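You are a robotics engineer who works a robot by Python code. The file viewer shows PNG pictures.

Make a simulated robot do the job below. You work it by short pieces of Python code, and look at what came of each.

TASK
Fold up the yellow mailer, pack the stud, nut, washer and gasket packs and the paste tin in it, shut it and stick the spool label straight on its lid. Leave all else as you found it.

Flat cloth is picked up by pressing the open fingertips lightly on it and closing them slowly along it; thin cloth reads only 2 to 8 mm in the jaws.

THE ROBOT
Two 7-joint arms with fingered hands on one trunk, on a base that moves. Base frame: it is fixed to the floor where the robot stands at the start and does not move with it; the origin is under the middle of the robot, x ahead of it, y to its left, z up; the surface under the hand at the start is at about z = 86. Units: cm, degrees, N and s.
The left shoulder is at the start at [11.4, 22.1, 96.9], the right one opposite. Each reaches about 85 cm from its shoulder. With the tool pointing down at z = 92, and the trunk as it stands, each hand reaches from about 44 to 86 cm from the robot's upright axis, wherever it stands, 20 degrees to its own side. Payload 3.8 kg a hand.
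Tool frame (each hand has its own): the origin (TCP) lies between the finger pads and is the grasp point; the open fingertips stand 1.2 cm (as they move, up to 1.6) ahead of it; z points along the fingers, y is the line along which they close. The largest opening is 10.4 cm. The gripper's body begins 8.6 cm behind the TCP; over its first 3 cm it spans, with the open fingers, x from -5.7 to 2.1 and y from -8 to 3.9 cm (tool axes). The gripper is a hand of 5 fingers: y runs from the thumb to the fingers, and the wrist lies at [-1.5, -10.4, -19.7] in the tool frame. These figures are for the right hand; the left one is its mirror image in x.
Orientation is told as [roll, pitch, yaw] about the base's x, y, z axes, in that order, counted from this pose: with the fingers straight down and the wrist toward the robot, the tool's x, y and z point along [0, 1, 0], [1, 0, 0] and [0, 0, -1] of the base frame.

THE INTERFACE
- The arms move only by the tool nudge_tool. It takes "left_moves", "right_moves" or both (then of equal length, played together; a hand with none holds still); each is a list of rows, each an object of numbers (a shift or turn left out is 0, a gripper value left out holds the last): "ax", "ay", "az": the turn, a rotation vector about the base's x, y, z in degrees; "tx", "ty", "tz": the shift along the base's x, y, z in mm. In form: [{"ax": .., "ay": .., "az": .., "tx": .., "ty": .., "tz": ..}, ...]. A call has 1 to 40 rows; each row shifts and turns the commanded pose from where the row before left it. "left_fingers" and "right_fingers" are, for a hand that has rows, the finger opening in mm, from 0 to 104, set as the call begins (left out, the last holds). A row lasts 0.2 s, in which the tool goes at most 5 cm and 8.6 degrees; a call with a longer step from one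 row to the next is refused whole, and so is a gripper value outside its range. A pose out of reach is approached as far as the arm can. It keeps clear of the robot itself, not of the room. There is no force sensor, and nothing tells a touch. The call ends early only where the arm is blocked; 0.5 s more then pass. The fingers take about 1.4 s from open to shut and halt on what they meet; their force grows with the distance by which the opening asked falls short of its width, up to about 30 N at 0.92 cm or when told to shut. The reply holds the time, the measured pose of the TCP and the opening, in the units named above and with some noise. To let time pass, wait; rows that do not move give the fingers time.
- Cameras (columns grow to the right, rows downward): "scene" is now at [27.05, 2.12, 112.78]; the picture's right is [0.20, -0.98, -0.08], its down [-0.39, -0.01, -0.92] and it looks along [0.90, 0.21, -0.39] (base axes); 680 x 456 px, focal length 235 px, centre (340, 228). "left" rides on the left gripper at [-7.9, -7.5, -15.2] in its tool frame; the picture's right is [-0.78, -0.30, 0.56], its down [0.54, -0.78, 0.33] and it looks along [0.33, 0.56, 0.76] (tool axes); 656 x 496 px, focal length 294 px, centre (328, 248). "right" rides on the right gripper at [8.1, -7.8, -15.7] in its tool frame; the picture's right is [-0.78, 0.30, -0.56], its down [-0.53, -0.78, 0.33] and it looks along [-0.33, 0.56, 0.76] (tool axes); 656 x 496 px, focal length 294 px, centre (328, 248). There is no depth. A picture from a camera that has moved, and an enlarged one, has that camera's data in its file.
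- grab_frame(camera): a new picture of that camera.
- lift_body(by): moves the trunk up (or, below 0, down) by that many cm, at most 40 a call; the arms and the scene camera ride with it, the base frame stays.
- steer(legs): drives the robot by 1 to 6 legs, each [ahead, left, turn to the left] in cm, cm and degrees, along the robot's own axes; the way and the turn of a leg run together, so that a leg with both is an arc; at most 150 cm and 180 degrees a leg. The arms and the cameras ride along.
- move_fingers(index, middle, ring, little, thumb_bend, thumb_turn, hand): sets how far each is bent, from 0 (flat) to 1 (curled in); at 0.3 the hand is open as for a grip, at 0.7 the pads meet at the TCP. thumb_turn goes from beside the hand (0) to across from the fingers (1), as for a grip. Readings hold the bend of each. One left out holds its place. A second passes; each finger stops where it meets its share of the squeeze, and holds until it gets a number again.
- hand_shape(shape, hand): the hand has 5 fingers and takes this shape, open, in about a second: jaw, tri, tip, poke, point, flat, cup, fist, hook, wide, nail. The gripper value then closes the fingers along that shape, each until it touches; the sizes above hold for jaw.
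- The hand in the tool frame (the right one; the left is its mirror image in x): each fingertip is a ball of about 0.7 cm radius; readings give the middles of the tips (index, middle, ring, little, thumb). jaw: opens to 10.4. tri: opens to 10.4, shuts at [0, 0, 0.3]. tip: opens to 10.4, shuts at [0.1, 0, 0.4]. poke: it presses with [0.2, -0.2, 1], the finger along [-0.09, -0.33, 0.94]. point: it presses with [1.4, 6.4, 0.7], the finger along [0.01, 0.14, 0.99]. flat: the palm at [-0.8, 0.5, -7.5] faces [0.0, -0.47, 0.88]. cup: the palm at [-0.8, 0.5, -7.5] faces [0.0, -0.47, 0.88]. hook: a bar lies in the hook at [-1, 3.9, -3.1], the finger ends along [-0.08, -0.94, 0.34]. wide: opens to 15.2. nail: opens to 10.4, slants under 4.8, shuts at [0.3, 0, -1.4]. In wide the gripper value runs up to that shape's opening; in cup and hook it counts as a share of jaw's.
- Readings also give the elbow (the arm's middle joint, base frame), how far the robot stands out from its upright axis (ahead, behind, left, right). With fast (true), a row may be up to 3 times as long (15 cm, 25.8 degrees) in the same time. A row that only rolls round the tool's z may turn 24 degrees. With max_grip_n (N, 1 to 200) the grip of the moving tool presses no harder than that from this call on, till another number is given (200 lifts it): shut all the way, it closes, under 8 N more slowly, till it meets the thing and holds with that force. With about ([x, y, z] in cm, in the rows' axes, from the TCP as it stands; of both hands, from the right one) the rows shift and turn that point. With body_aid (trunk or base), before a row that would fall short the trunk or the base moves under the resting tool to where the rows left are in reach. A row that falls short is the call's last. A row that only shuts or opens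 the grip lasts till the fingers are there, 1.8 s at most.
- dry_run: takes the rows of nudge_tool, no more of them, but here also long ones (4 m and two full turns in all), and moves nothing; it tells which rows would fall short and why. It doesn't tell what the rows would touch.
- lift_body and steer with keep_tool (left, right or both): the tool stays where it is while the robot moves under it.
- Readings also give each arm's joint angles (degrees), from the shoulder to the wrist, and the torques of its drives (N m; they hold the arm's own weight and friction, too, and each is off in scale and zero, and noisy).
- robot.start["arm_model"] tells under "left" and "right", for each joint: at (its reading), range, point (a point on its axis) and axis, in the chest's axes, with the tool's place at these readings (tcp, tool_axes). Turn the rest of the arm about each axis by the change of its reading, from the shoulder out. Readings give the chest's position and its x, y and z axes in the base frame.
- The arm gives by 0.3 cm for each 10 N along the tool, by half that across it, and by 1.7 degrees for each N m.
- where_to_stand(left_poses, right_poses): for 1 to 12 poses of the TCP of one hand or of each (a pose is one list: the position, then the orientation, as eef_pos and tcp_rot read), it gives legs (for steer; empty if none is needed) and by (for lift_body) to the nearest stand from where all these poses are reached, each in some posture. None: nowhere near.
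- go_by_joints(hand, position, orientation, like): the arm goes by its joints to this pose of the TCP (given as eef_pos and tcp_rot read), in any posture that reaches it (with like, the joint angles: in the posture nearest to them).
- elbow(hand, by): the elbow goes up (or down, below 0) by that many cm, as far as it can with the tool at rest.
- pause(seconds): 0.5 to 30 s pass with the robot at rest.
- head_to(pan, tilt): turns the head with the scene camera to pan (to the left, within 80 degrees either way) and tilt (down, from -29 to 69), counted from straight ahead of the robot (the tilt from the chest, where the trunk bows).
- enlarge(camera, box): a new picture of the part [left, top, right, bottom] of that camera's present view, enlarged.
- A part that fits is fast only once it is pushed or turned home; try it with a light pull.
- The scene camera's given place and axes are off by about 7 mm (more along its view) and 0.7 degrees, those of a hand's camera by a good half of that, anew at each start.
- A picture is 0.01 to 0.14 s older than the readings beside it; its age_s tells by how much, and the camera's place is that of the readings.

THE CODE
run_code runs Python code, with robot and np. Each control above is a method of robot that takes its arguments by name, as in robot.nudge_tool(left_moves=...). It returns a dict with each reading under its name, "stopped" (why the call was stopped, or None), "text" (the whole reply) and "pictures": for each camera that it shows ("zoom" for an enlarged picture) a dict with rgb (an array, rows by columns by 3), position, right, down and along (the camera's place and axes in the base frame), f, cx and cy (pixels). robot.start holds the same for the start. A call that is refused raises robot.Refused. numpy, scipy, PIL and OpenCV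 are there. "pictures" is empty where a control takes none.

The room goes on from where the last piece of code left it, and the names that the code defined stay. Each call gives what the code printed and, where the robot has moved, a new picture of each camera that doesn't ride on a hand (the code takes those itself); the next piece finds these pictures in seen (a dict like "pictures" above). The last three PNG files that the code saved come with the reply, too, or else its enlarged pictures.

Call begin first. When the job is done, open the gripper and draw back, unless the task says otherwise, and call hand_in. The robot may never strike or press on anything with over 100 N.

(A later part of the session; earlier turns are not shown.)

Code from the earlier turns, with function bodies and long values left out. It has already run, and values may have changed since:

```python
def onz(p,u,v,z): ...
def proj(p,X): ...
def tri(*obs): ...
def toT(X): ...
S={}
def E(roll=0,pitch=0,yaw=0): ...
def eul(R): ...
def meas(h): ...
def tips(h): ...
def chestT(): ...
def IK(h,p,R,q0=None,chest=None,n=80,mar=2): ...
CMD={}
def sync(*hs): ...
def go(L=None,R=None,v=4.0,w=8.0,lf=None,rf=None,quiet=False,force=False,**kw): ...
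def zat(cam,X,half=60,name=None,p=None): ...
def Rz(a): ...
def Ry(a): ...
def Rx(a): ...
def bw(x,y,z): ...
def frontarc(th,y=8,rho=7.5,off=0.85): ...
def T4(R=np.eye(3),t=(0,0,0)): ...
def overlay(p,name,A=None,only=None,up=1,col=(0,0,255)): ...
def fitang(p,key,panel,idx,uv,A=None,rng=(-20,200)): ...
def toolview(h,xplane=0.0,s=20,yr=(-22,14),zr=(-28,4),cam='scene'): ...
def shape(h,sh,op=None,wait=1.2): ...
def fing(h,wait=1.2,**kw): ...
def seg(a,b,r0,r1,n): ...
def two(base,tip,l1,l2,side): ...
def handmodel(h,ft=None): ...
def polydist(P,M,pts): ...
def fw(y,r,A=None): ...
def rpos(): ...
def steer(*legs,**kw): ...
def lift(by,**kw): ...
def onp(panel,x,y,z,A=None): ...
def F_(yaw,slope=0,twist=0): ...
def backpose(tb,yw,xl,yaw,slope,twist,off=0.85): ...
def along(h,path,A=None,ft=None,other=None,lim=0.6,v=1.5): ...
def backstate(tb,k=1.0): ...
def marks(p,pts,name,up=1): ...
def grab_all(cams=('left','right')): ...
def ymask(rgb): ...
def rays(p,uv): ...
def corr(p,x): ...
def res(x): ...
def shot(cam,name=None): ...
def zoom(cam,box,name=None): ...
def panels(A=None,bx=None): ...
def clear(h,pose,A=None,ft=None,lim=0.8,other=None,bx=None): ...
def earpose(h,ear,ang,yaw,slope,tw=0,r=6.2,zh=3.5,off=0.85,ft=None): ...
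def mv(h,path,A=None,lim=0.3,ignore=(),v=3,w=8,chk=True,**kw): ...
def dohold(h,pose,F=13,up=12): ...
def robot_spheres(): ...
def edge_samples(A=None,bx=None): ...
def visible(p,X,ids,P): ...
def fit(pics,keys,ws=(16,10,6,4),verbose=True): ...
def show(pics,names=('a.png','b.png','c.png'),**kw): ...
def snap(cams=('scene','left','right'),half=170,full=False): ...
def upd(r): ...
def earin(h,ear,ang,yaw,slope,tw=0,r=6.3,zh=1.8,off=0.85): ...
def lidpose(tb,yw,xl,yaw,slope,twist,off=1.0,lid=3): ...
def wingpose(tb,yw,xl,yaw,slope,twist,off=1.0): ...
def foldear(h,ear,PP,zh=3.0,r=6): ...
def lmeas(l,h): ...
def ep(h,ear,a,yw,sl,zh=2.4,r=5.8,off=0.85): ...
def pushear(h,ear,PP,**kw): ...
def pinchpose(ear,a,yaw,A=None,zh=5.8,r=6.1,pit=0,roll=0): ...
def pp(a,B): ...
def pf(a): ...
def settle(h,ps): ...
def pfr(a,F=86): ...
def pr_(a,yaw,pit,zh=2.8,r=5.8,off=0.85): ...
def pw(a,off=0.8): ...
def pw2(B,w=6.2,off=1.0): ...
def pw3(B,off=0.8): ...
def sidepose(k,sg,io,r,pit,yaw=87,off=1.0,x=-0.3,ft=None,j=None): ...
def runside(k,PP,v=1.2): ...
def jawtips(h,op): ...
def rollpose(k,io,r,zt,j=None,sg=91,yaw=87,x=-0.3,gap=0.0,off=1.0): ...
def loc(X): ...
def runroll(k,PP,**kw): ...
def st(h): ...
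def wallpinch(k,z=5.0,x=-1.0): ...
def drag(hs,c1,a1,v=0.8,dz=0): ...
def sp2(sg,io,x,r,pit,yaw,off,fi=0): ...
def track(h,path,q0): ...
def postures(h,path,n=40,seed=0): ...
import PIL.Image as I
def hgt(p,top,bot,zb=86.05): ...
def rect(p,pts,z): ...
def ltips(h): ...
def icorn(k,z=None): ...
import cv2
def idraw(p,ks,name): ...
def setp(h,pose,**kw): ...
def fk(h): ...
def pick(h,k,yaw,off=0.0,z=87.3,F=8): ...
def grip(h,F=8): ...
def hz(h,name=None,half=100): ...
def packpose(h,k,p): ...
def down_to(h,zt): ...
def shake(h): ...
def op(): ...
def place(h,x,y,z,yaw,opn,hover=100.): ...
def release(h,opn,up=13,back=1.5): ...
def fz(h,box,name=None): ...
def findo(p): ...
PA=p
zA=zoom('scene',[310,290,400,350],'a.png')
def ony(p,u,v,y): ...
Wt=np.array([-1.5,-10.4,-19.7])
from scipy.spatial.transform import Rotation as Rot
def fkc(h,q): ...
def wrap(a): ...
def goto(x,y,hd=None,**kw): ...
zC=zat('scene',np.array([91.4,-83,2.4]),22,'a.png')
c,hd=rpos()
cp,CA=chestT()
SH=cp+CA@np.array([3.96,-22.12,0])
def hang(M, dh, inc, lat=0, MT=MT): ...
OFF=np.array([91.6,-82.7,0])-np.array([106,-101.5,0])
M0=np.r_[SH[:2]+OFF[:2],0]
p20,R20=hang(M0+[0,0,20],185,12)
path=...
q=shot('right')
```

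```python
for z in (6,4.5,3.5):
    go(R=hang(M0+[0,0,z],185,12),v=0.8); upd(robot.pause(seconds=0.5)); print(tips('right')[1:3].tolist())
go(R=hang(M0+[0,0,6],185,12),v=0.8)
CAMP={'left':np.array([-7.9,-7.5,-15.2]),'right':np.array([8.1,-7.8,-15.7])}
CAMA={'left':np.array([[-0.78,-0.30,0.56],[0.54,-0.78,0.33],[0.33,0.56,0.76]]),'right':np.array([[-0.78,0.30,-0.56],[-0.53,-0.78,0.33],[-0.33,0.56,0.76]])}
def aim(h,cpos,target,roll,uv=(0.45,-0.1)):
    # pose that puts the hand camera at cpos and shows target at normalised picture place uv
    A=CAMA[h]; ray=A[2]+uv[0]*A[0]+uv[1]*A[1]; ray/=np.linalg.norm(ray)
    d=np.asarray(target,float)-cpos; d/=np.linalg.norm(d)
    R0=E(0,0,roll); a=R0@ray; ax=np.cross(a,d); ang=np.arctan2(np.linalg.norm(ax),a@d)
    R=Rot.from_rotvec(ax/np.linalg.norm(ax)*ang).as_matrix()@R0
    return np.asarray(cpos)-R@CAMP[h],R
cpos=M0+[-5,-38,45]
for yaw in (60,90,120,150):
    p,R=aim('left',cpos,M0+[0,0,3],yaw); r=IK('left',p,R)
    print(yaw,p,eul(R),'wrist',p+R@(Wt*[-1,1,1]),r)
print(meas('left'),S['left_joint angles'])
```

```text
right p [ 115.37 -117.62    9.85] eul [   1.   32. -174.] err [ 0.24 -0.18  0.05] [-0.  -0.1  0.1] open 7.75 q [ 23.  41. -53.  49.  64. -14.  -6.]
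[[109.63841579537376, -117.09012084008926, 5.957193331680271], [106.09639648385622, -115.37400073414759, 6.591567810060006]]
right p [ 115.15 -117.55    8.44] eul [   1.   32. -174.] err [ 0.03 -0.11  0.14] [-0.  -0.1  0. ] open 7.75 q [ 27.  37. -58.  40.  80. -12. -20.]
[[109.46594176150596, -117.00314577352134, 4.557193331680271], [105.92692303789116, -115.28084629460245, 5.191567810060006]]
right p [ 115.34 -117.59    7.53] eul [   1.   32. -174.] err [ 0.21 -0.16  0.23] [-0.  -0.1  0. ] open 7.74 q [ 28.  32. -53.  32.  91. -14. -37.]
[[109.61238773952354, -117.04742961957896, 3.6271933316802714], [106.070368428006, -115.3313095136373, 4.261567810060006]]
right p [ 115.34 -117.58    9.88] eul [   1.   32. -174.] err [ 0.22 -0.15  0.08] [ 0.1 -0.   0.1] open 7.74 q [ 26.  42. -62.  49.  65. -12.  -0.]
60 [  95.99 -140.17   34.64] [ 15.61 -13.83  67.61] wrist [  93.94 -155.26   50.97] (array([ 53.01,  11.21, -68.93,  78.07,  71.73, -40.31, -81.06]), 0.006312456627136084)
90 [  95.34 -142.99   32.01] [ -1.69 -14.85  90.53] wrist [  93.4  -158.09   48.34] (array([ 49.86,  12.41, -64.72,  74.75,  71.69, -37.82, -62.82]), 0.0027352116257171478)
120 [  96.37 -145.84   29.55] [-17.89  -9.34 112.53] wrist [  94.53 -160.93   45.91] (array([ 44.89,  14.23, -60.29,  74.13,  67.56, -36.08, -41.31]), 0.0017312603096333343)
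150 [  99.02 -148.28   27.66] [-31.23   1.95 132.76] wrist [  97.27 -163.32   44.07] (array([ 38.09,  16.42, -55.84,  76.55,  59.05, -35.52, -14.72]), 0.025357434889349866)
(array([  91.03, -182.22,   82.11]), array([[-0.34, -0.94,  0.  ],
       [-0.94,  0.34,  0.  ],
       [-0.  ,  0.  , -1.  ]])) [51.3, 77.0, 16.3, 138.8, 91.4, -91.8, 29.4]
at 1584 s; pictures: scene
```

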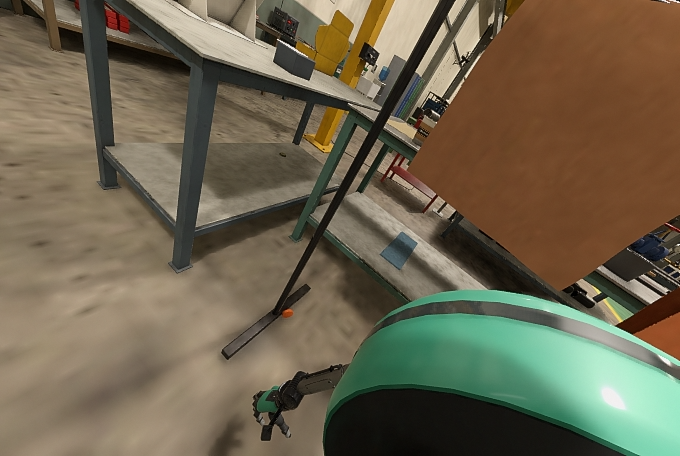

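```python
pL,RL=aim('left',cpos,M0+[0,0,5],100)
go(L=[(np.array([82,-180,68.]),E(0,0,150)),(np.array([86,-160,45.]),E(0,-5,115)),(pL,RL)],v=3.5,w=7)
upd(robot.pause(seconds=0.5))
q=shot('left'); I.fromarray(q['rgb']).save('a.png')
Mm=tips('right')[1:3].mean(0)
zat('left',Mm+[0,0,3],60,'b.png')
upd(robot.move_fingers(middle=0.2,ring=0.1,hand='right')); upd(robot.pause(seconds=1))
print(S['right_fingertips'],S['right_bend'],np.linalg.norm(tips('right')[1]-tips('right')[2]),tips('right')[1]-tips('right')[2])
zat('left',Mm+[0,0,3],60,'c.png');
```

```text
left p [  95.56 -143.67   31.28] eul [ -8. -15.  98.] err [ 0.02 -0.05 -0.1 ] [-0.2 -0.3 -0. ] open 4.03 q [ 48.  12. -62.  74.  72. -38. -58.]
[[0.61, 3.26, 0.42], [-1.1, 7.67, -0.01], [-3.13, 8.73, -1.4], [-4.28, 5.7, -1.85], [0.01, -5.85, 0.18]] [0.5, 0.2, 0.1, 0.3, 0.34, 0.97] 2.678917691904691 [ 1.82 -1.88 -0.58]
at 1591 s; pictures: scene, a.png, b.png, c.png
```

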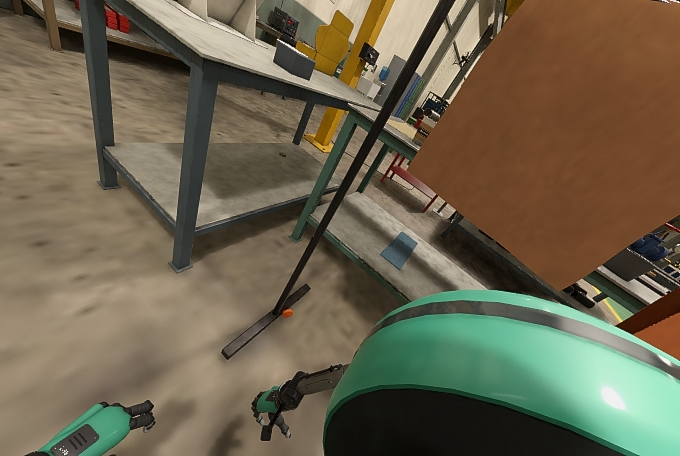

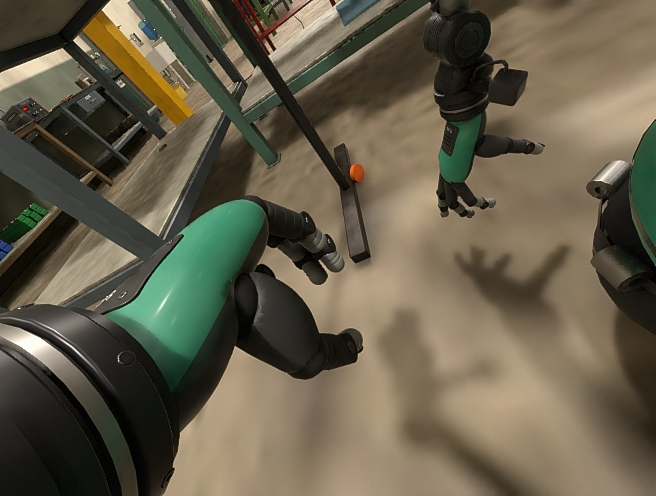

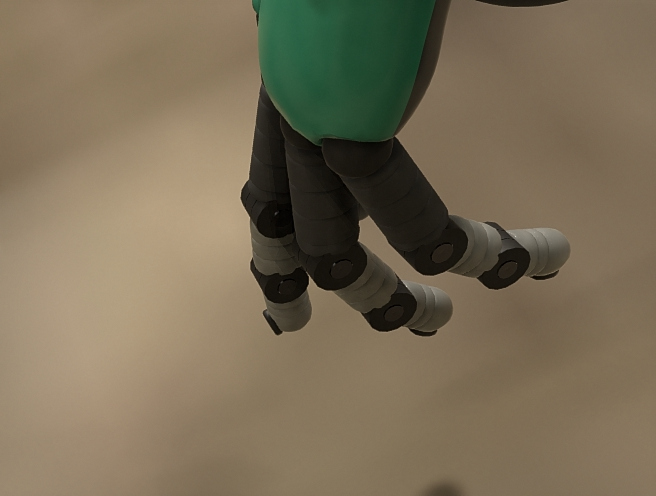

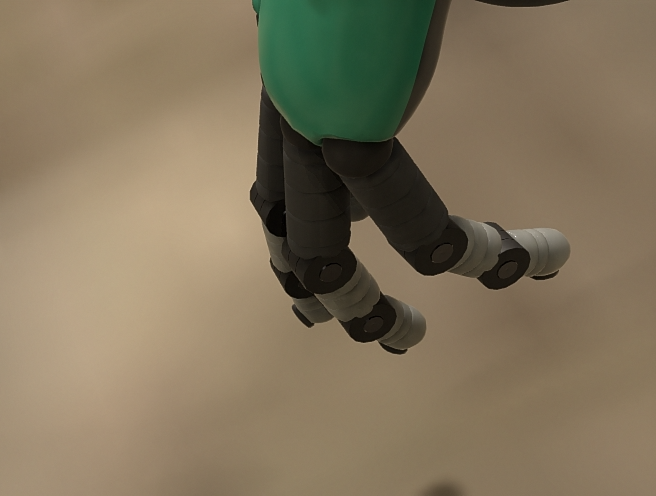

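```python
TIN=dict(c=np.array([91.4,-83.0]),a=58.,R=2.45,T=1.24)
def tinpts(t=None,n=36):
    t=t or TIN; e=Rz(t['a'])@np.array([1.,0,0]); nn=Rz(t['a'])@np.array([0,-1.,0]); C=np.r_[t['c'],t['R']]
    th=np.linspace(0,2*np.pi,n,endpoint=False)
    return [np.array([C+s*t['T']/2*nn+t['R']*(np.cos(a)*e+np.sin(a)*np.array([0,0,1.])) for a in th]) for s in (1,-1)]
FOOT=dict(x0=85.8,x1=89.8,y0=-112.3,y1=-63.7,h=3.0)
def fdraw(p,name,extra=()):
    im=np.ascontiguousarray(p['rgb']).copy()
    def pl(C,col,closed=True):
        uv=np.array([np.ravel(proj(p,X))[:2] for X in C]); cv2.polylines(im,[np.round(uv*16).astype(np.int32)],closed,col,1,cv2.LINE_AA,4)
    for C in tinpts(): pl(C,(0,255,255))
    f=FOOT
    for z in (0,f['h']):
        for x in (f['x0'],f['x1']): pl([np.array([x,y,z]) for y in np.linspace(f['y0'],f['y1'],12)],(255,0,255),False)
    for X in extra:
        u,v=np.ravel(proj(p,X))[:2]; r=0.7*p['f']/np.linalg.norm(X-p['position']); cv2.circle(im,(int(u*16),int(v*16)),int(r*16),(0,255,0),1,cv2.LINE_AA,4)
    I.fromarray(im).save(name)
zL=zat('left',np.array([90,-85,2.4]),50); fdraw(zL,'a.png')
zR=zat('right',np.array([90,-85,2.4]),55); fdraw(zR,'b.png')
zF=zat('left',np.array([88,-108,1.5]),50); fdraw(zF,'c.png')
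```

```text
at 1591 s; pictures: a.png, b.png, c.png
```

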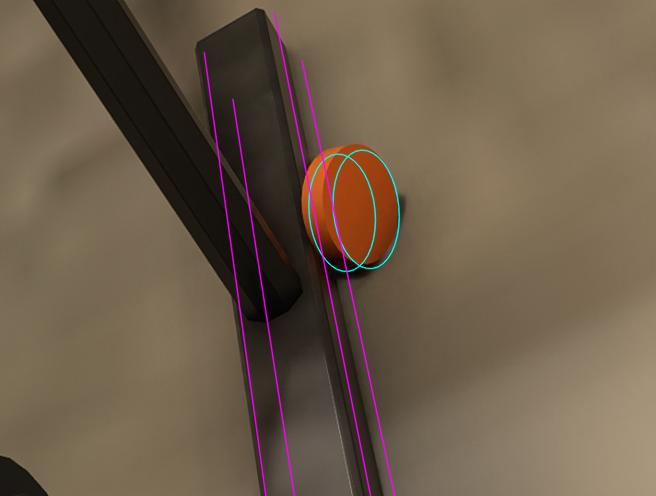

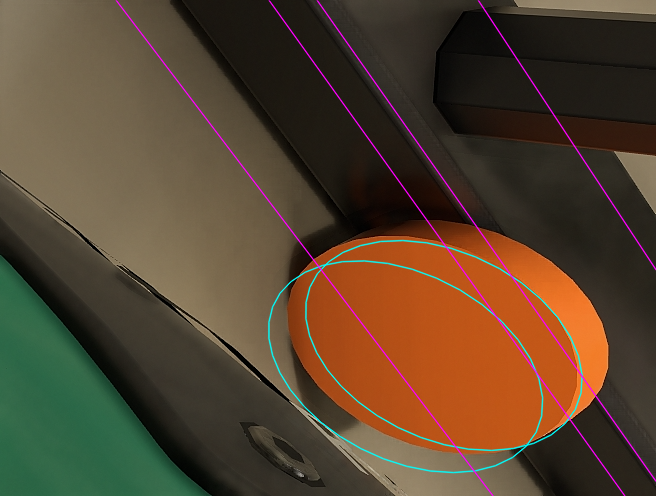

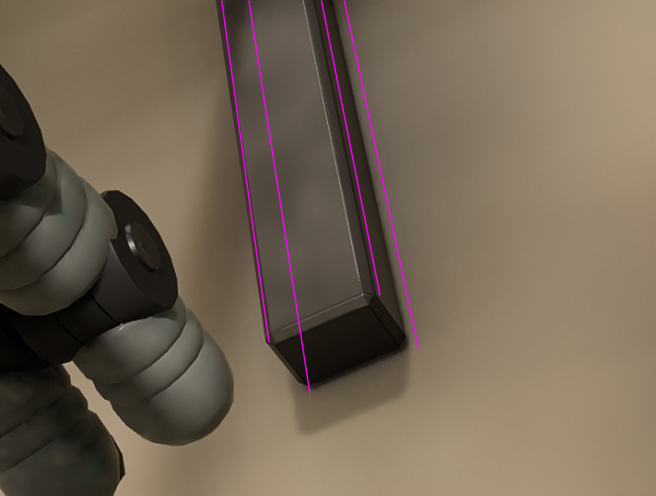

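```python
from scipy.optimize import least_squares
def omask(p):
    im=p['rgb'].astype(float)+1; r,g,b=im[...,0],im[...,1],im[...,2]
    m=((r>75)&(g/r<0.62)&(b/r<0.33)).astype(np.uint8)
    m=cv2.morphologyEx(m,cv2.MORPH_OPEN,np.ones((5,5),np.uint8))
    cs,_=cv2.findContours(m,cv2.RETR_EXTERNAL,cv2.CHAIN_APPROX_NONE)
    return max(cs,key=cv2.contourArea)[:,0,:].astype(float) if cs else None
def pj(p,X):
    d=np.atleast_2d(X)-p['position']; z=d@p['along']
    return np.c_[p['cx']+p['f']*(d@p['right'])/z,p['cy']+p['f']*(d@p['down'])/z]
print(pj(zL,[90,-85,2.4]),proj(zL,np.array([90,-85,2.4])))
def fittin(pics,free=('x','y','a'),loss='soft_l1'):
    CS=[omask(p)[::4] for p in pics]
    def mk(v):
        t=dict(TIN); d=dict(zip(free,v)); t['c']=np.array([d.get('x',TIN['c'][0]),d.get('y',TIN['c'][1])]); t['a']=d.get('a',TIN['a']); t['R']=d.get('R',TIN['R']); t['T']=d.get('T',TIN['T']); return t
    def res(v):
        t=mk(v); X=np.vstack(tinpts(t,48)); out=[]
        for p,C in zip(pics,CS):
            H=cv2.convexHull(pj(p,X).astype(np.float32)); s=np.linalg.norm(np.r_[t['c'],2.4]-p['position'])/p['f']
            out+=[cv2.pointPolygonTest(H,(float(u),float(w)),True)*s for u,w in C]
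        return np.array(out)
    v0=[{'x':TIN['c'][0],'y':TIN['c'][1],'a':TIN['a'],'R':TIN['R'],'T':TIN['T']}[k] for k in free]
    r=least_squares(res,v0,diff_step=2e-4,x_scale=[10 if k=='a' else 1 for k in free],loss=loss,f_scale=0.05)
    t=mk(r.x); print('tin',t,'rms',np.sqrt(np.mean(r.fun**2))); return t
for pp in ([zL],[zR],[zC],[zA],[zL,zR]): t=fittin(pp)
TIN.update(t)
sync('left','right')
go(R=hang(M0+[2,0,8.5],192,12),v=1); print(S['stands out'],toT(np.array(S['right_elbow'])))
r=upd(robot.elbow(hand='right',by=-4)); print(S['stopped'],S['stands out'],toT(np.array(S['right_elbow'])),S['right_joint angles'])
```

```text
[[330.77 252.64]] [330.77 252.64]
tin {'c': array([ 91.26, -82.4 ]), 'a': np.float64(54.385156282497704), 'R': 2.45, 'T': 1.24} rms 0.17611438841954558
tin {'c': array([ 90.68, -82.72]), 'a': np.float64(52.7704041898817), 'R': 2.45, 'T': 1.24} rms 0.07841961823427786
tin {'c': array([ 91.66, -82.94]), 'a': np.float64(54.011656121702465), 'R': 2.45, 'T': 1.24} rms 0.12331968271904722
tin {'c': array([ 91.45, -83.25]), 'a': np.float64(54.94028308579134), 'R': 2.45, 'T': 1.24} rms 0.09870759638932365
tin {'c': array([ 90.71, -82.73]), 'a': np.float64(52.01408414139034), 'R': 2.45, 'T': 1.24} rms 0.29690473859587335
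right p [ 117.19 -116.47   12.31] eul [   1.   32. -168.] err [-0.05  0.08  0.01] [ 0.2 -0.  -0.3] open 7.75 q [ 21.  49. -58.  60.  54. -13.   5.]
[49.1, 37.8, 34.8, 49.1] [ 124.1  -114.43   66.36]
None [49.1, 37.8, 34.8, 47.1] [ 130.89 -121.35   62.81] [3.8, 28.2, -5.7, 59.9, 47.6, -31.3, -34.0]
at 1594 s; pictures: scene
```

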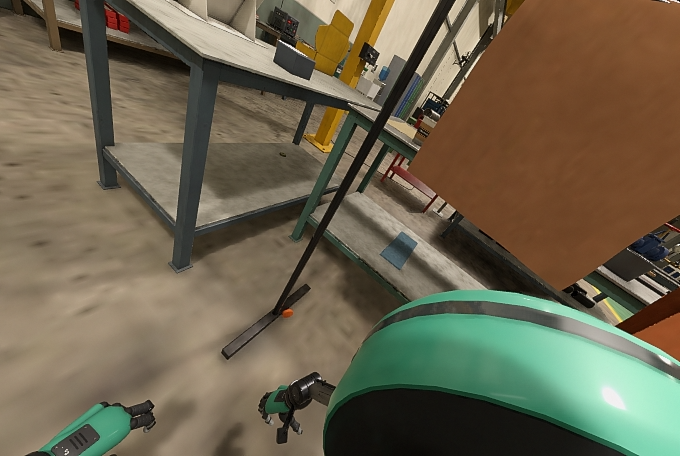

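```python
TIN.update(c=np.array([90.9,-82.7]),a=53.5)
RT_=np.array([-3.18,9.34,-2.06])   # ring tip in the tool frame
def ringpose(X,dh=192,inc=12,lat=-5):
    _,R=hang([0,0,0],dh,inc,lat); return np.asarray(X)-R@RT_,R
def tinframe():
    return np.r_[TIN['c'],0],Rz(TIN['a'])@np.array([1.,0,0]),Rz(TIN['a'])@np.array([0,-1.,0])
C,e,nn=tinframe(); BF=np.array([116.3,-127.5]); c,hd=rpos(); sh=np.r_[c-BF,0]
Xr=C+0.3*e-1.6*nn
print('ring target',Xr)
upd(robot.move_fingers(middle=0.4,ring=0.04,index=0.6,little=0.3,hand='right'))
sync('right')
for z in (7,5,3.8):
    go(R=ringpose(Xr+sh+[0,0,z]),v=1.2); print(toT(np.array(S['right_elbow']))-sh,S['stands out'])
upd(robot.pause(seconds=0.5)); print(tips('right')-sh)
pR,RR=meas('right'); print('wrist',pR+RR@Wt-sh,'cam',pR+RR@CAMP['right']-sh,'mcp idx',pR+RR@[0.6,2.6,-8.3]-sh)
upd(robot.move_fingers(middle=0.15,hand='right')); upd(robot.pause(seconds=1)); print(tips('right')[1:3]-sh)
upd(robot.move_fingers(middle=0.4,hand='right'))
go(R=ringpose(Xr+sh+[6,-1,7.5]),v=1.2); print(toT(np.array(S['right_elbow']))-sh,S['stands out'])
```

```text
ring target [ 89.79 -81.51   0.  ]
right p [ 120.56 -112.82   10.03] eul [  -4.   32. -171.] err [-0.05 -0.3   0.07] [ 0.1  0.2 -0. ] open 6.45 q [  7.  27.  -7.  47.  54. -22. -42.]
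[108.81 -92.22  62.11] [49.1, 37.8, 34.8, 49.4]
right p [ 120.43 -112.71    8.18] eul [  -4.   32. -171.] err [-0.18 -0.19  0.22] [ 0.1  0.2 -0. ] open 6.45 q [ 14.  25.  -9.  34.  66. -18. -58.]
[105.41 -93.5   60.79] [49.1, 37.8, 34.8, 49.6]
right p [ 120.56 -112.67    6.82] eul [  -4.   32. -171.] err [-0.05 -0.15  0.06] [ 0.1  0.2 -0. ] open 6.45 q [ 24.  22.  -3.  16.  82. -18. -85.]
[100.97 -94.97  60.02] [49.1, 37.8, 34.8, 48.9]
[[ 97.81 -84.05   5.4 ]
 [ 95.28 -82.77   4.06]
 [ 89.72 -81.72   3.79]
 [ 92.68 -80.16   5.69]
 [104.25 -82.53   9.72]]
wrist [ 97.77 -83.62  29.09] cam [ 99.46 -92.72  23.67] mcp idx [ 92.98 -85.56  12.45]
[[ 91.76 -83.4    2.64]
 [ 89.72 -81.71   3.79]]
right p [ 126.5  -113.7    10.49] eul [  -5.   32. -171.] err [-0.11 -0.18  0.03] [0.2 0.2 0. ] open 6.43 q [ -2.  28.  -8.  51.  58. -16. -44.]
[112.35 -92.12  63.68] [49.1, 37.8, 34.8, 48.5]
at 1605 s; pictures: scene
```

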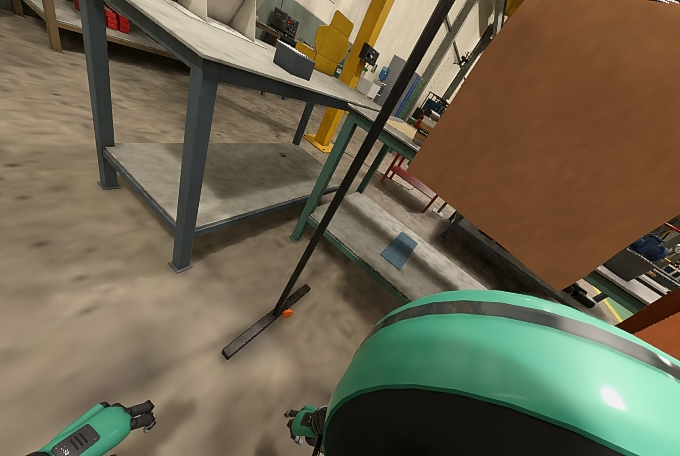

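```python
goto(122,-135)
upd(robot.head_to(pan=-80,tilt=5))
p=shot('scene'); PS=p
print(tips('right')[1:3],meas('left')[0])
q=shot('left'); I.fromarray(q['rgb']).save('a.png')
```

```text
None [] (array([ 121.94, -136.02]), -179.6)
[[107.15 -91.76   7.81]
 [101.51 -90.68   7.48]] [  79.97 -122.42   31.29]
at 1608 s; pictures: scene, a.png
```

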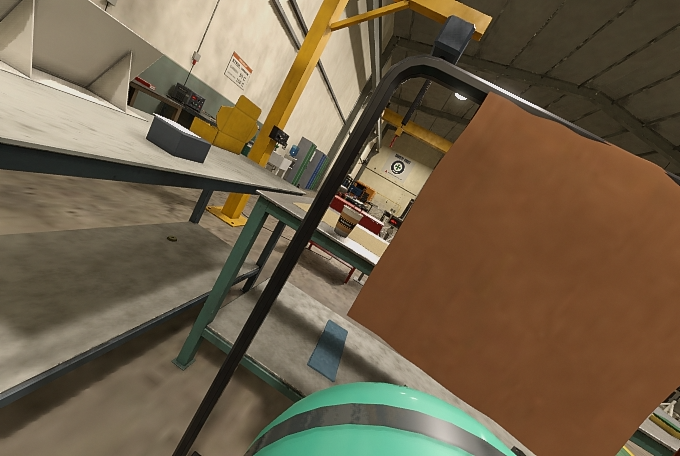

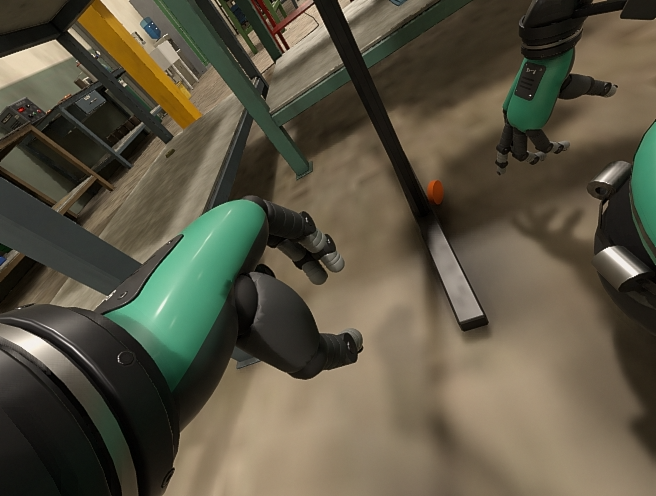

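```python
print(tri((PS,347,316),(PA,388,209)))
print(tri((PS,487,93),(PA,407,58)))
print('roller',onz(q,590,190,9),onz(q,594,252,9),onz(q,595,225,9),rpos())
```

```text
(array([100.6, -92.5,  87.8]), [0.17, 0.17])
(array([100.75, -88.31, 124.78]), [0.09, 0.09])
roller [ 107.3  -102.93    9.  ] [ 102.57 -111.69    9.  ] [ 104.69 -108.28    9.  ] (array([ 121.95, -136.03]), -179.6)
at 1608 s; pictures: none, as the robot has not moved
```

```python
c,hd=rpos(); print(PS['position'],c)
for u,v in [(270,425),(320,392),(375,383),(430,395),(480,422),(515,450)]:
    print((u,v),[np.round(ony(PS,u,v,c[1]+d)-np.r_[c,0],1).tolist() for d in (24,28,32,36)])
upd(robot.head_to(pan=-70,tilt=45)); P1=shot('scene'); I.fromarray(P1['rgb']).save('a.png')
upd(robot.head_to(pan=-25,tilt=45)); P2=shot('scene'); I.fromarray(P2['rgb']).save('b.png'); print(P1['position'],P2['position'])
```

```text
[  96.64 -125.6   103.81] [ 121.95 -136.03]
(270, 425) [[-24.1, 24.0, 87.7], [-23.8, 28.0, 82.9], [-23.5, 32.0, 78.1], [-23.1, 36.0, 73.4]]
(320, 392) [[-22.6, 24.0, 91.9], [-21.8, 28.0, 88.4], [-21.0, 32.0, 84.9], [-20.2, 36.0, 81.4]]
(375, 383) [[-20.2, 24.0, 94.6], [-18.7, 28.0, 91.9], [-17.2, 32.0, 89.1], [-15.7, 36.0, 86.4]]
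(430, 395) [[-17.3, 24.0, 95.9], [-14.9, 28.0, 93.6], [-12.6, 32.0, 91.3], [-10.2, 36.0, 89.0]]
(480, 422) [[-14.3, 24.0, 96.3], [-11.1, 28.0, 94.1], [-7.9, 32.0, 91.8], [-4.6, 36.0, 89.6]]
(515, 450) [[-12.0, 24.0, 96.0], [-8.1, 28.0, 93.8], [-4.2, 32.0, 91.5], [-0.3, 36.0, 89.2]]
[  99.13 -127.56   97.38] [  94.74 -131.65   94.74]
at 1611 s; pictures: scene, a.png, b.png
```

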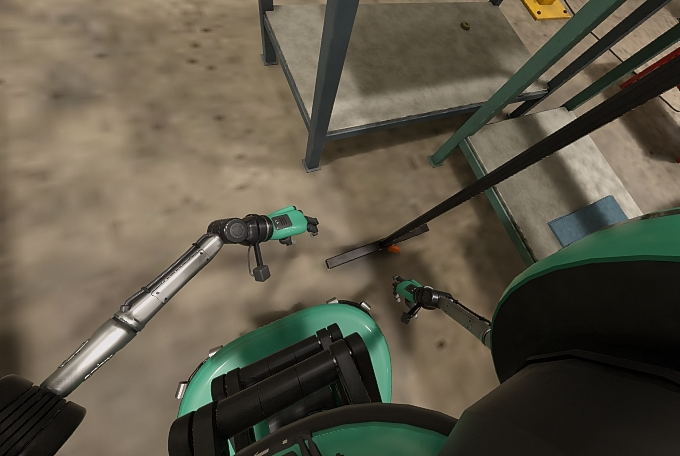

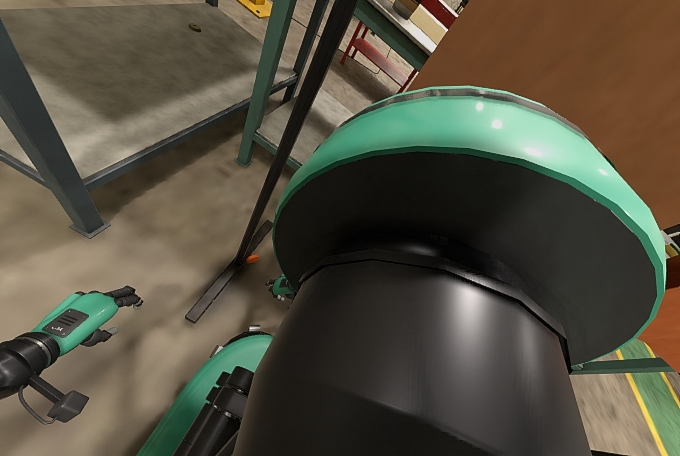

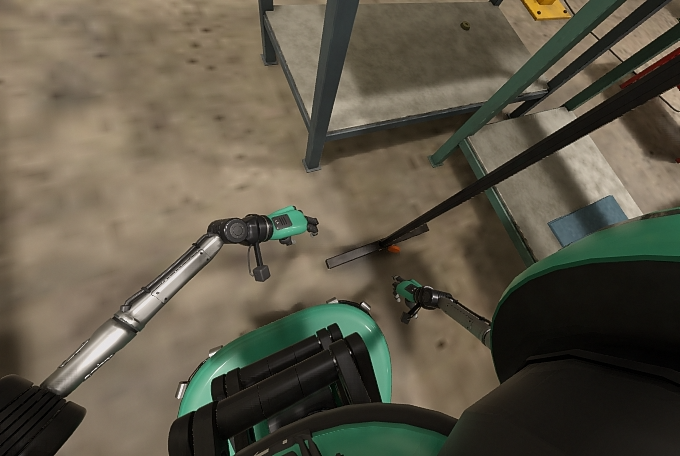

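```python
goto(118,-127.5)
goto(116.3,-126.3)
print(tips('right')[1:3],rpos())
pL,RL=aim('left',np.array([88.,-118,38]),np.array([91,-83,5.]),100,uv=(0.4,-0.2))
print(pL,eul(RL))
upd(robot.head_to(pan=-45,tilt=45))
q=shot('left'); I.fromarray(q['rgb']).save('a.png')
zL=zat('left',np.array([92.5,-83,5]),55); fdraw(zL,'b.png',tips('right')[:4])
```

```text
None [] (array([ 117.6 , -126.84]), -179.7)
None [] (array([ 116.58, -126.52]), -179.9)
[[101.82 -82.73   7.77]
 [ 96.18 -81.64   7.44]] (array([ 116.58, -126.52]), -179.9)
[  80.18 -108.19   24.13] [ -5.63 -12.68  98.07]
at 1615 s; pictures: scene, a.png, b.png
```

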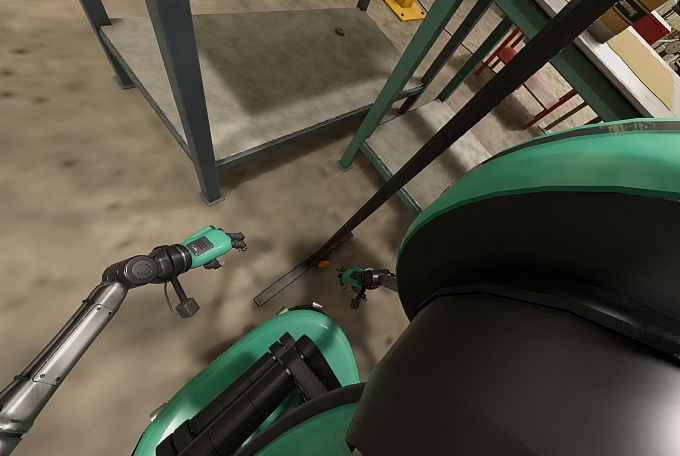

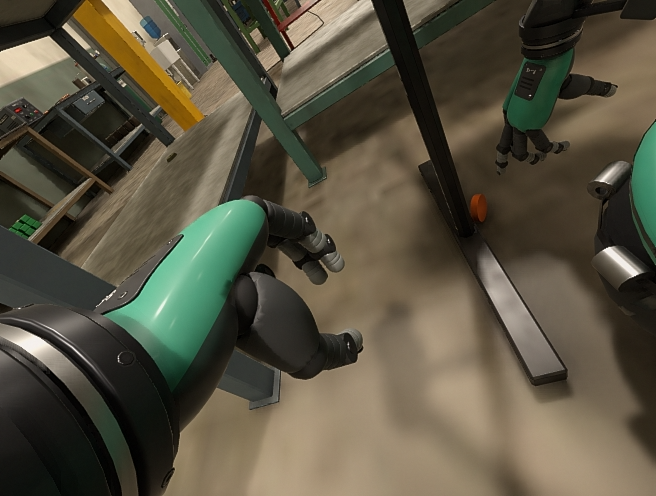

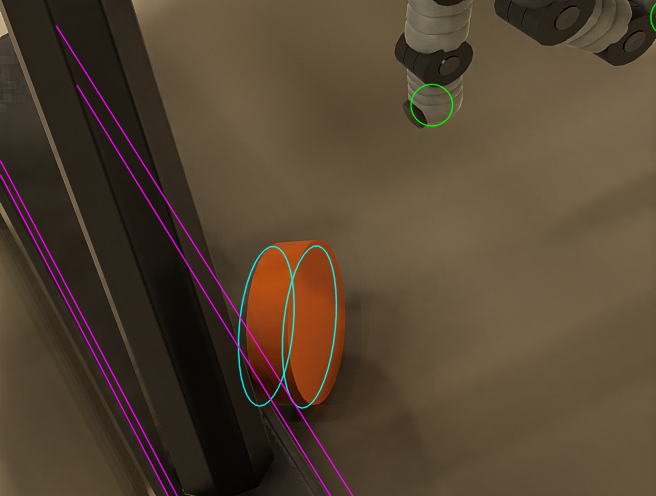

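```python
zH=zat('scene',np.array([92.5,-83,4]),28)
t1=fittin([zL]); t2=fittin([zH]); t=fittin([zL,zH]); 
TIN.update(t); FOOT.update(x0=85.6,x1=89.5)
C,e,nn=tinframe(); Xr=C+0.3*e-1.9*nn; print(Xr)
sync('right')
go(R=[ringpose(Xr+[3,-0.5,7.3]),ringpose(Xr+[0,0,7.0])],v=0.8); upd(robot.pause(seconds=0.6))
def look2():
    global zL,zH
    zL=zat('left',np.array([91.5,-82.7,5]),50); fdraw(zL,'a.png',tips('right')[1:3])
    zH=zat('scene',np.array([91.5,-82.7,5]),30); fdraw(zH,'b.png',tips('right')[1:3])
    C,e,nn=tinframe(); T=tips('right')
    print('ring e,n,z',np.round([(T[2]-C)@e,(T[2]-C)@nn,T[2][2]],2),'mid',np.round([(T[1]-C)@e,(T[1]-C)@nn,T[1][2]],2),S['right_bend'])
look2()
```

```text
tin {'c': array([ 91.18, -82.65]), 'a': np.float64(54.69957045923225), 'R': 2.45, 'T': 1.24} rms 0.25335210095569005
tin {'c': array([ 91.7 , -82.88]), 'a': np.float64(54.15770591621852), 'R': 2.45, 'T': 1.24} rms 0.11463200433546816
tin {'c': array([ 91.39, -82.76]), 'a': np.float64(60.7310412649101), 'R': 2.45, 'T': 1.24} rms 0.32896936563208923
[ 89.88 -81.57   0.  ]
right p [ 99.5  -83.16  10.  ] eul [  -4.   32. -171.] err [ 0.11 -0.03  0.04] [ 0.1  0.1 -0. ] open 6.43 q [  6.  27.  -8.  48.  50. -22. -38.]
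ring e,n,z [ 0.36 -1.84  6.99] mid [2.17 3.61 7.32] [0.6, 0.4, 0.04, 0.3, 0.34, 0.97]
at 1617 s; pictures: scene, a.png, b.png
```

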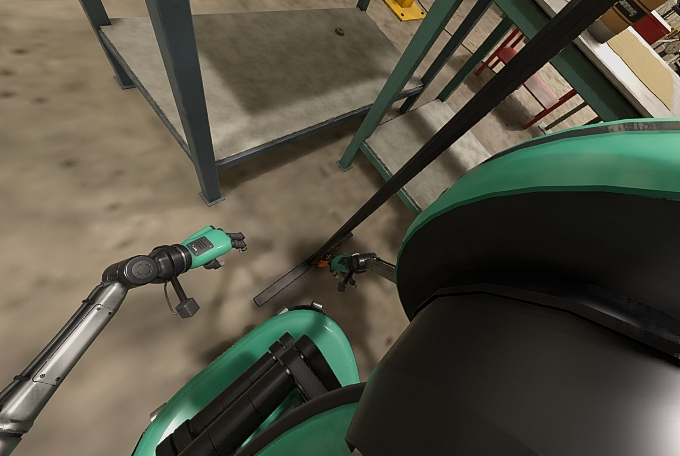

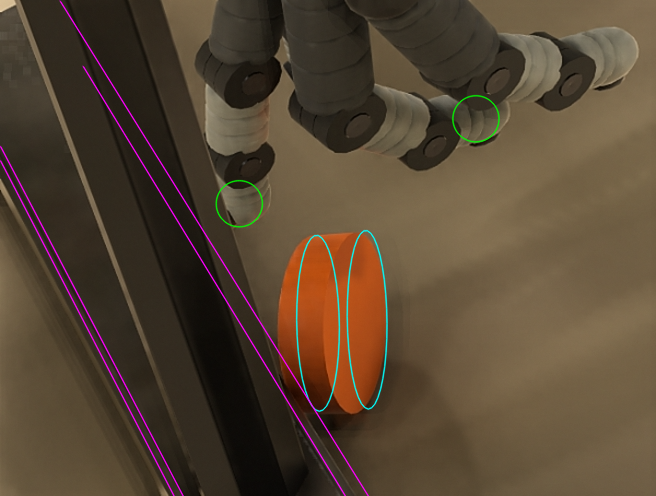

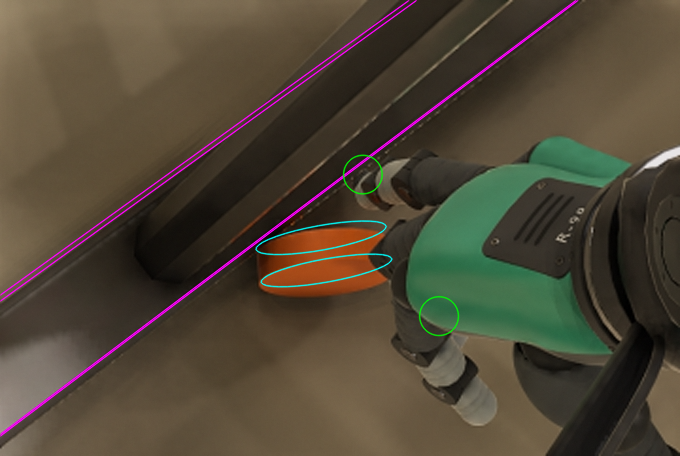

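```python
TIN.update(c=np.array([91.05,-82.7]),a=54.3)
upd(robot.move_fingers(middle=0.48,index=0.65,hand='right'))
C,e,nn=tinframe(); Xr=C+0.45*e-1.85*nn; print(Xr)
go(R=[ringpose(Xr+[0,0,6.2],dh=191)],v=0.5); upd(robot.pause(seconds=0.5))
go(R=[ringpose(Xr+[0,0,5.2],dh=191)],v=0.4); upd(robot.pause(seconds=0.6))
look2()
```

```text
[ 89.81 -81.26   0.  ]
right p [ 99.31 -82.98   9.04] eul [  -4.   32. -172.] err [ 0.03  0.   -0.12] [0.  0.1 0. ] open 5.82 q [ 10.  26.  -9.  43.  55. -20. -43.]
right p [ 99.41 -82.94   8.21] eul [  -4.   32. -172.] err [0.12 0.04 0.05] [ 0.  -0.   0.1] open 5.82 q [ 13.  25. -10.  37.  61. -18. -51.]
ring e,n,z [ 0.54 -1.82  5.17] mid [3.5  3.99 6.06] [0.65, 0.48, 0.04, 0.3, 0.34, 0.97]
at 1621 s; pictures: scene, a.png, b.png
```

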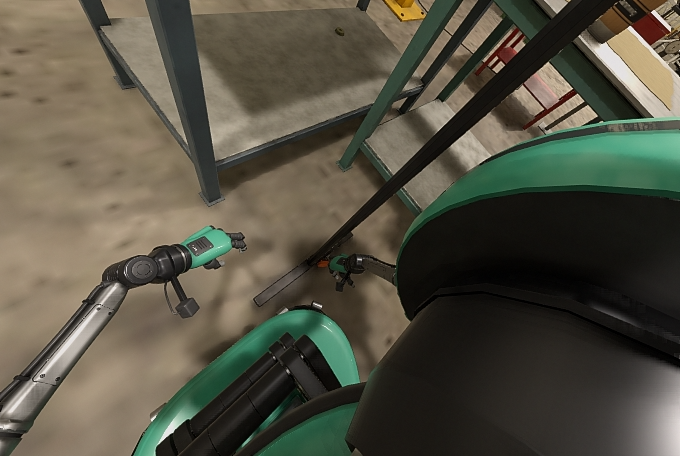

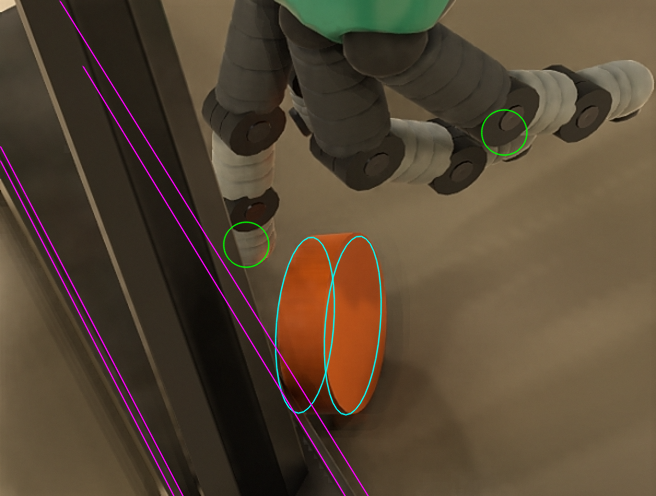

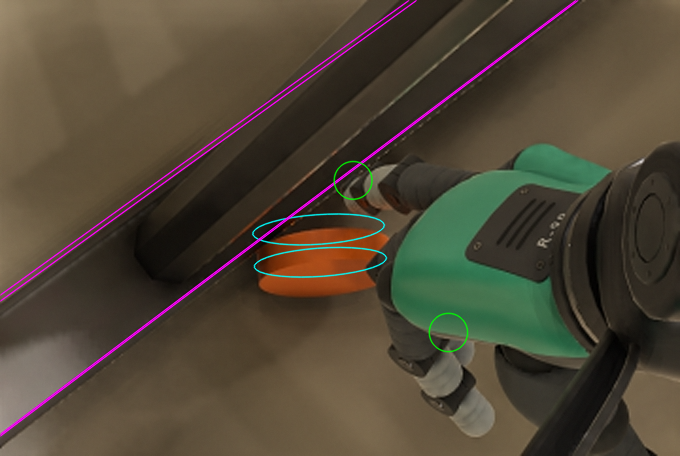

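```python
Xr=C+0.3*e-1.65*nn
go(R=[ringpose(Xr+[0,0,3.8],dh=191)],v=0.3); upd(robot.pause(seconds=0.6))
look2()
zat('left',np.array([91.5,-82.7,5]),50,'c.png')
upd(robot.move_fingers(middle=0.36,hand='right')); upd(robot.pause(seconds=0.5))
upd(robot.move_fingers(middle=0.27,hand='right')); upd(robot.pause(seconds=0.5))
look2()
```

```text
right p [ 99.17 -83.3    6.92] eul [  -4.   32. -172.] err [-0.19 -0.08  0.16] [0.  0.1 0. ] open 5.82 q [ 21.  22.  -7.  23.  75. -17. -72.]
ring e,n,z [ 0.19 -1.74  3.88] mid [3.15 4.06 4.77] [0.65, 0.48, 0.04, 0.3, 0.34, 0.97]
ring e,n,z [ 0.19 -1.75  3.88] mid [1.41 2.37 3.31] [0.65, 0.27, 0.04, 0.3, 0.34, 0.97]
at 1626 s; pictures: scene, c.png, a.png, b.png
```

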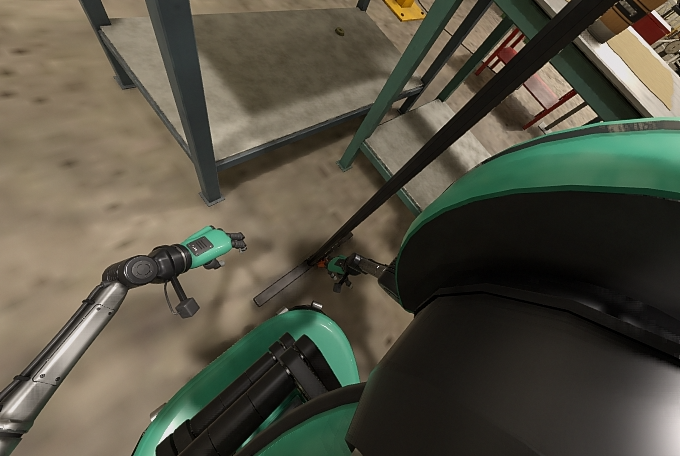

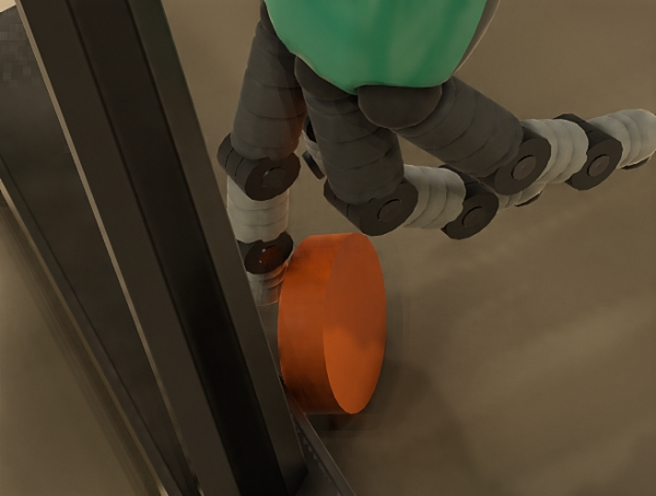

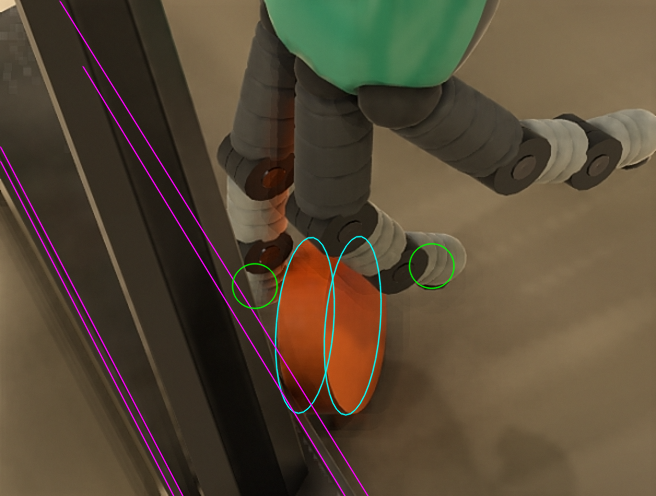

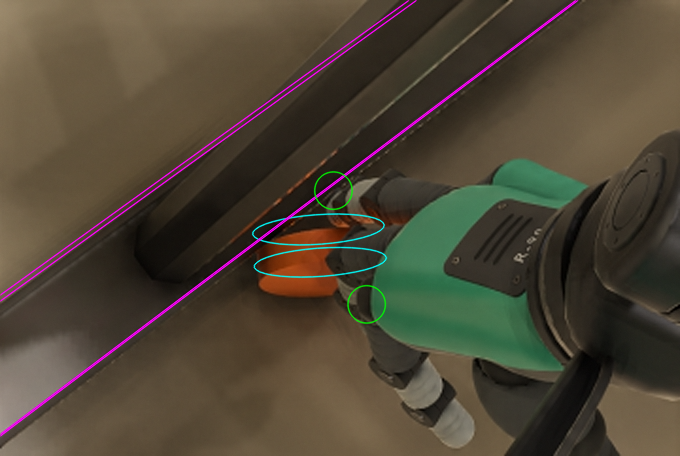

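```python
p,R=CMD['right']
go(R=(p+0.25*nn,R),v=0.15); upd(robot.pause(seconds=0.6))
look2()
for b,nm in ((0.24,'c.png'),(0.21,'d.png')):
    upd(robot.move_fingers(middle=b,hand='right')); upd(robot.pause(seconds=0.5))
    zat('left',np.array([91.5,-82.7,4]),40,nm); print(b,S['right_bend'],S['right_fingertips'][1:3])
zH=zat('scene',np.array([91.5,-82.7,5]),30); fdraw(zH,'e.png',tips('right')[1:3])
```

```text
right p [ 99.63 -83.3    6.73] eul [  -4.   32. -172.] err [ 0.06  0.07 -0.03] [0.  0.1 0. ] open 5.82 q [ 21.  22.  -7.  23.  75. -17. -72.]
ring e,n,z [ 0.39 -1.42  3.69] mid [1.61 2.71 3.12] [0.65, 0.27, 0.04, 0.3, 0.34, 0.97]
0.24 [0.65, 0.24, 0.04, 0.3, 0.34, 0.97] [[-1.13, 7.11, 0.23], [-3.2, 9.38, -1.98]]
0.21 [0.65, 0.23, 0.06, 0.3, 0.34, 0.97] [[-0.95, 7.13, 0.21], [-3.23, 9.04, -1.71]]
at 1631 s; pictures: scene, c.png, d.png, e.png
```

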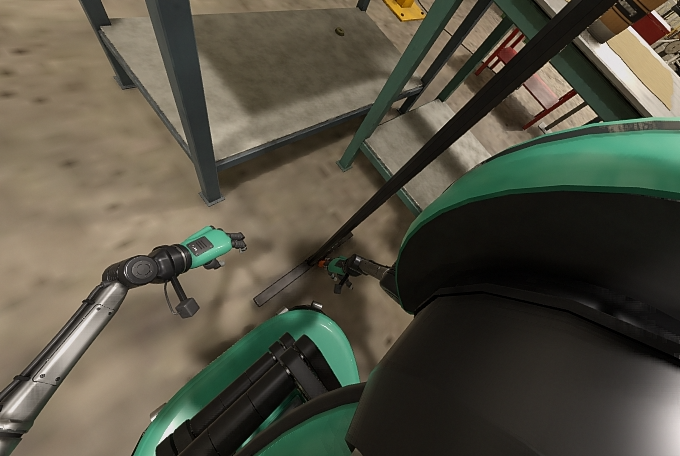

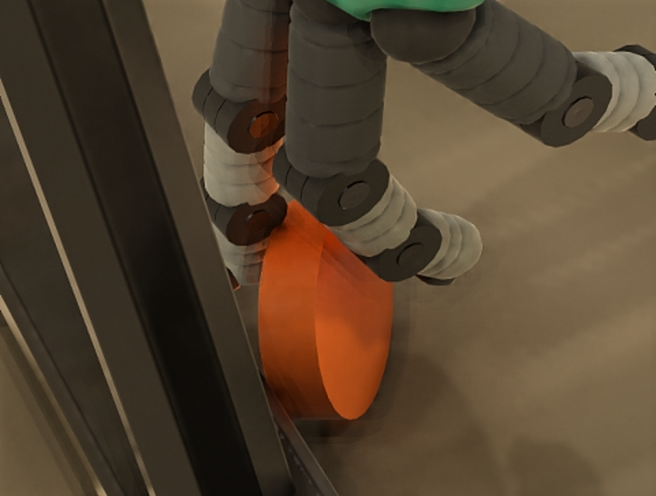

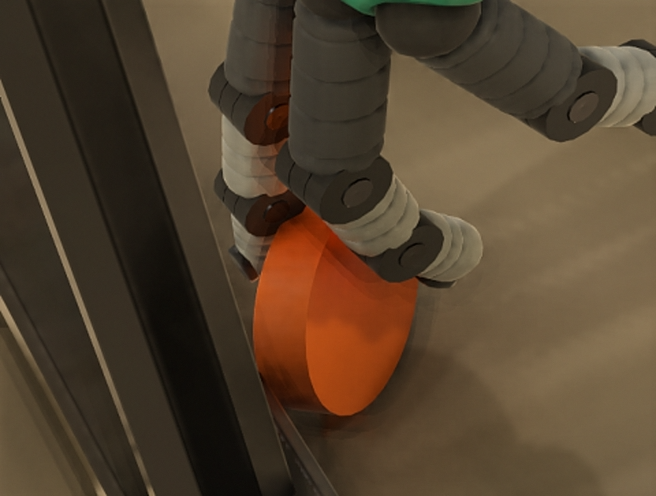

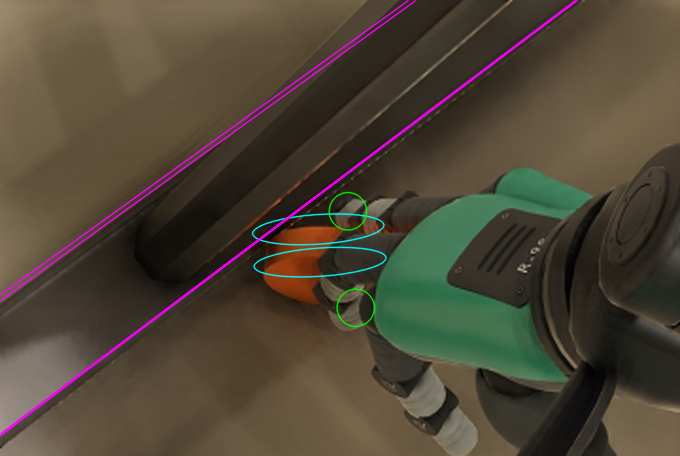

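```python
ZB=[ ]
def zl_(nm,half=40): return zat('left',np.array([91.5,-82.7,4]),half,nm)
z0=zl_('a.png')
p,R=CMD['right']
go(R=(p+[0,0,0.55],R),v=0.12); upd(robot.pause(seconds=0.8))
print(S['right_bend'],S['right_fingertips'][1:3],tips('right')[1:3,2])
z1=zl_('b.png')
zH=zat('scene',np.array([91.5,-82.7,5]),30,'c.png')
```

```text
right p [ 99.61 -83.35   7.32] eul [  -4.   32. -172.] err [0.04 0.02 0.01] [0.1 0.1 0.2] open 5.82 q [ 17.  24. -10.  30.  68. -17. -60.]
[0.65, 0.21, 0.04, 0.3, 0.28, 0.97] [[-1.06, 7.56, 0.16], [-3.22, 9.41, -1.99]] [3.28 4.27]
at 1634 s; pictures: scene, a.png, b.png, c.png
```

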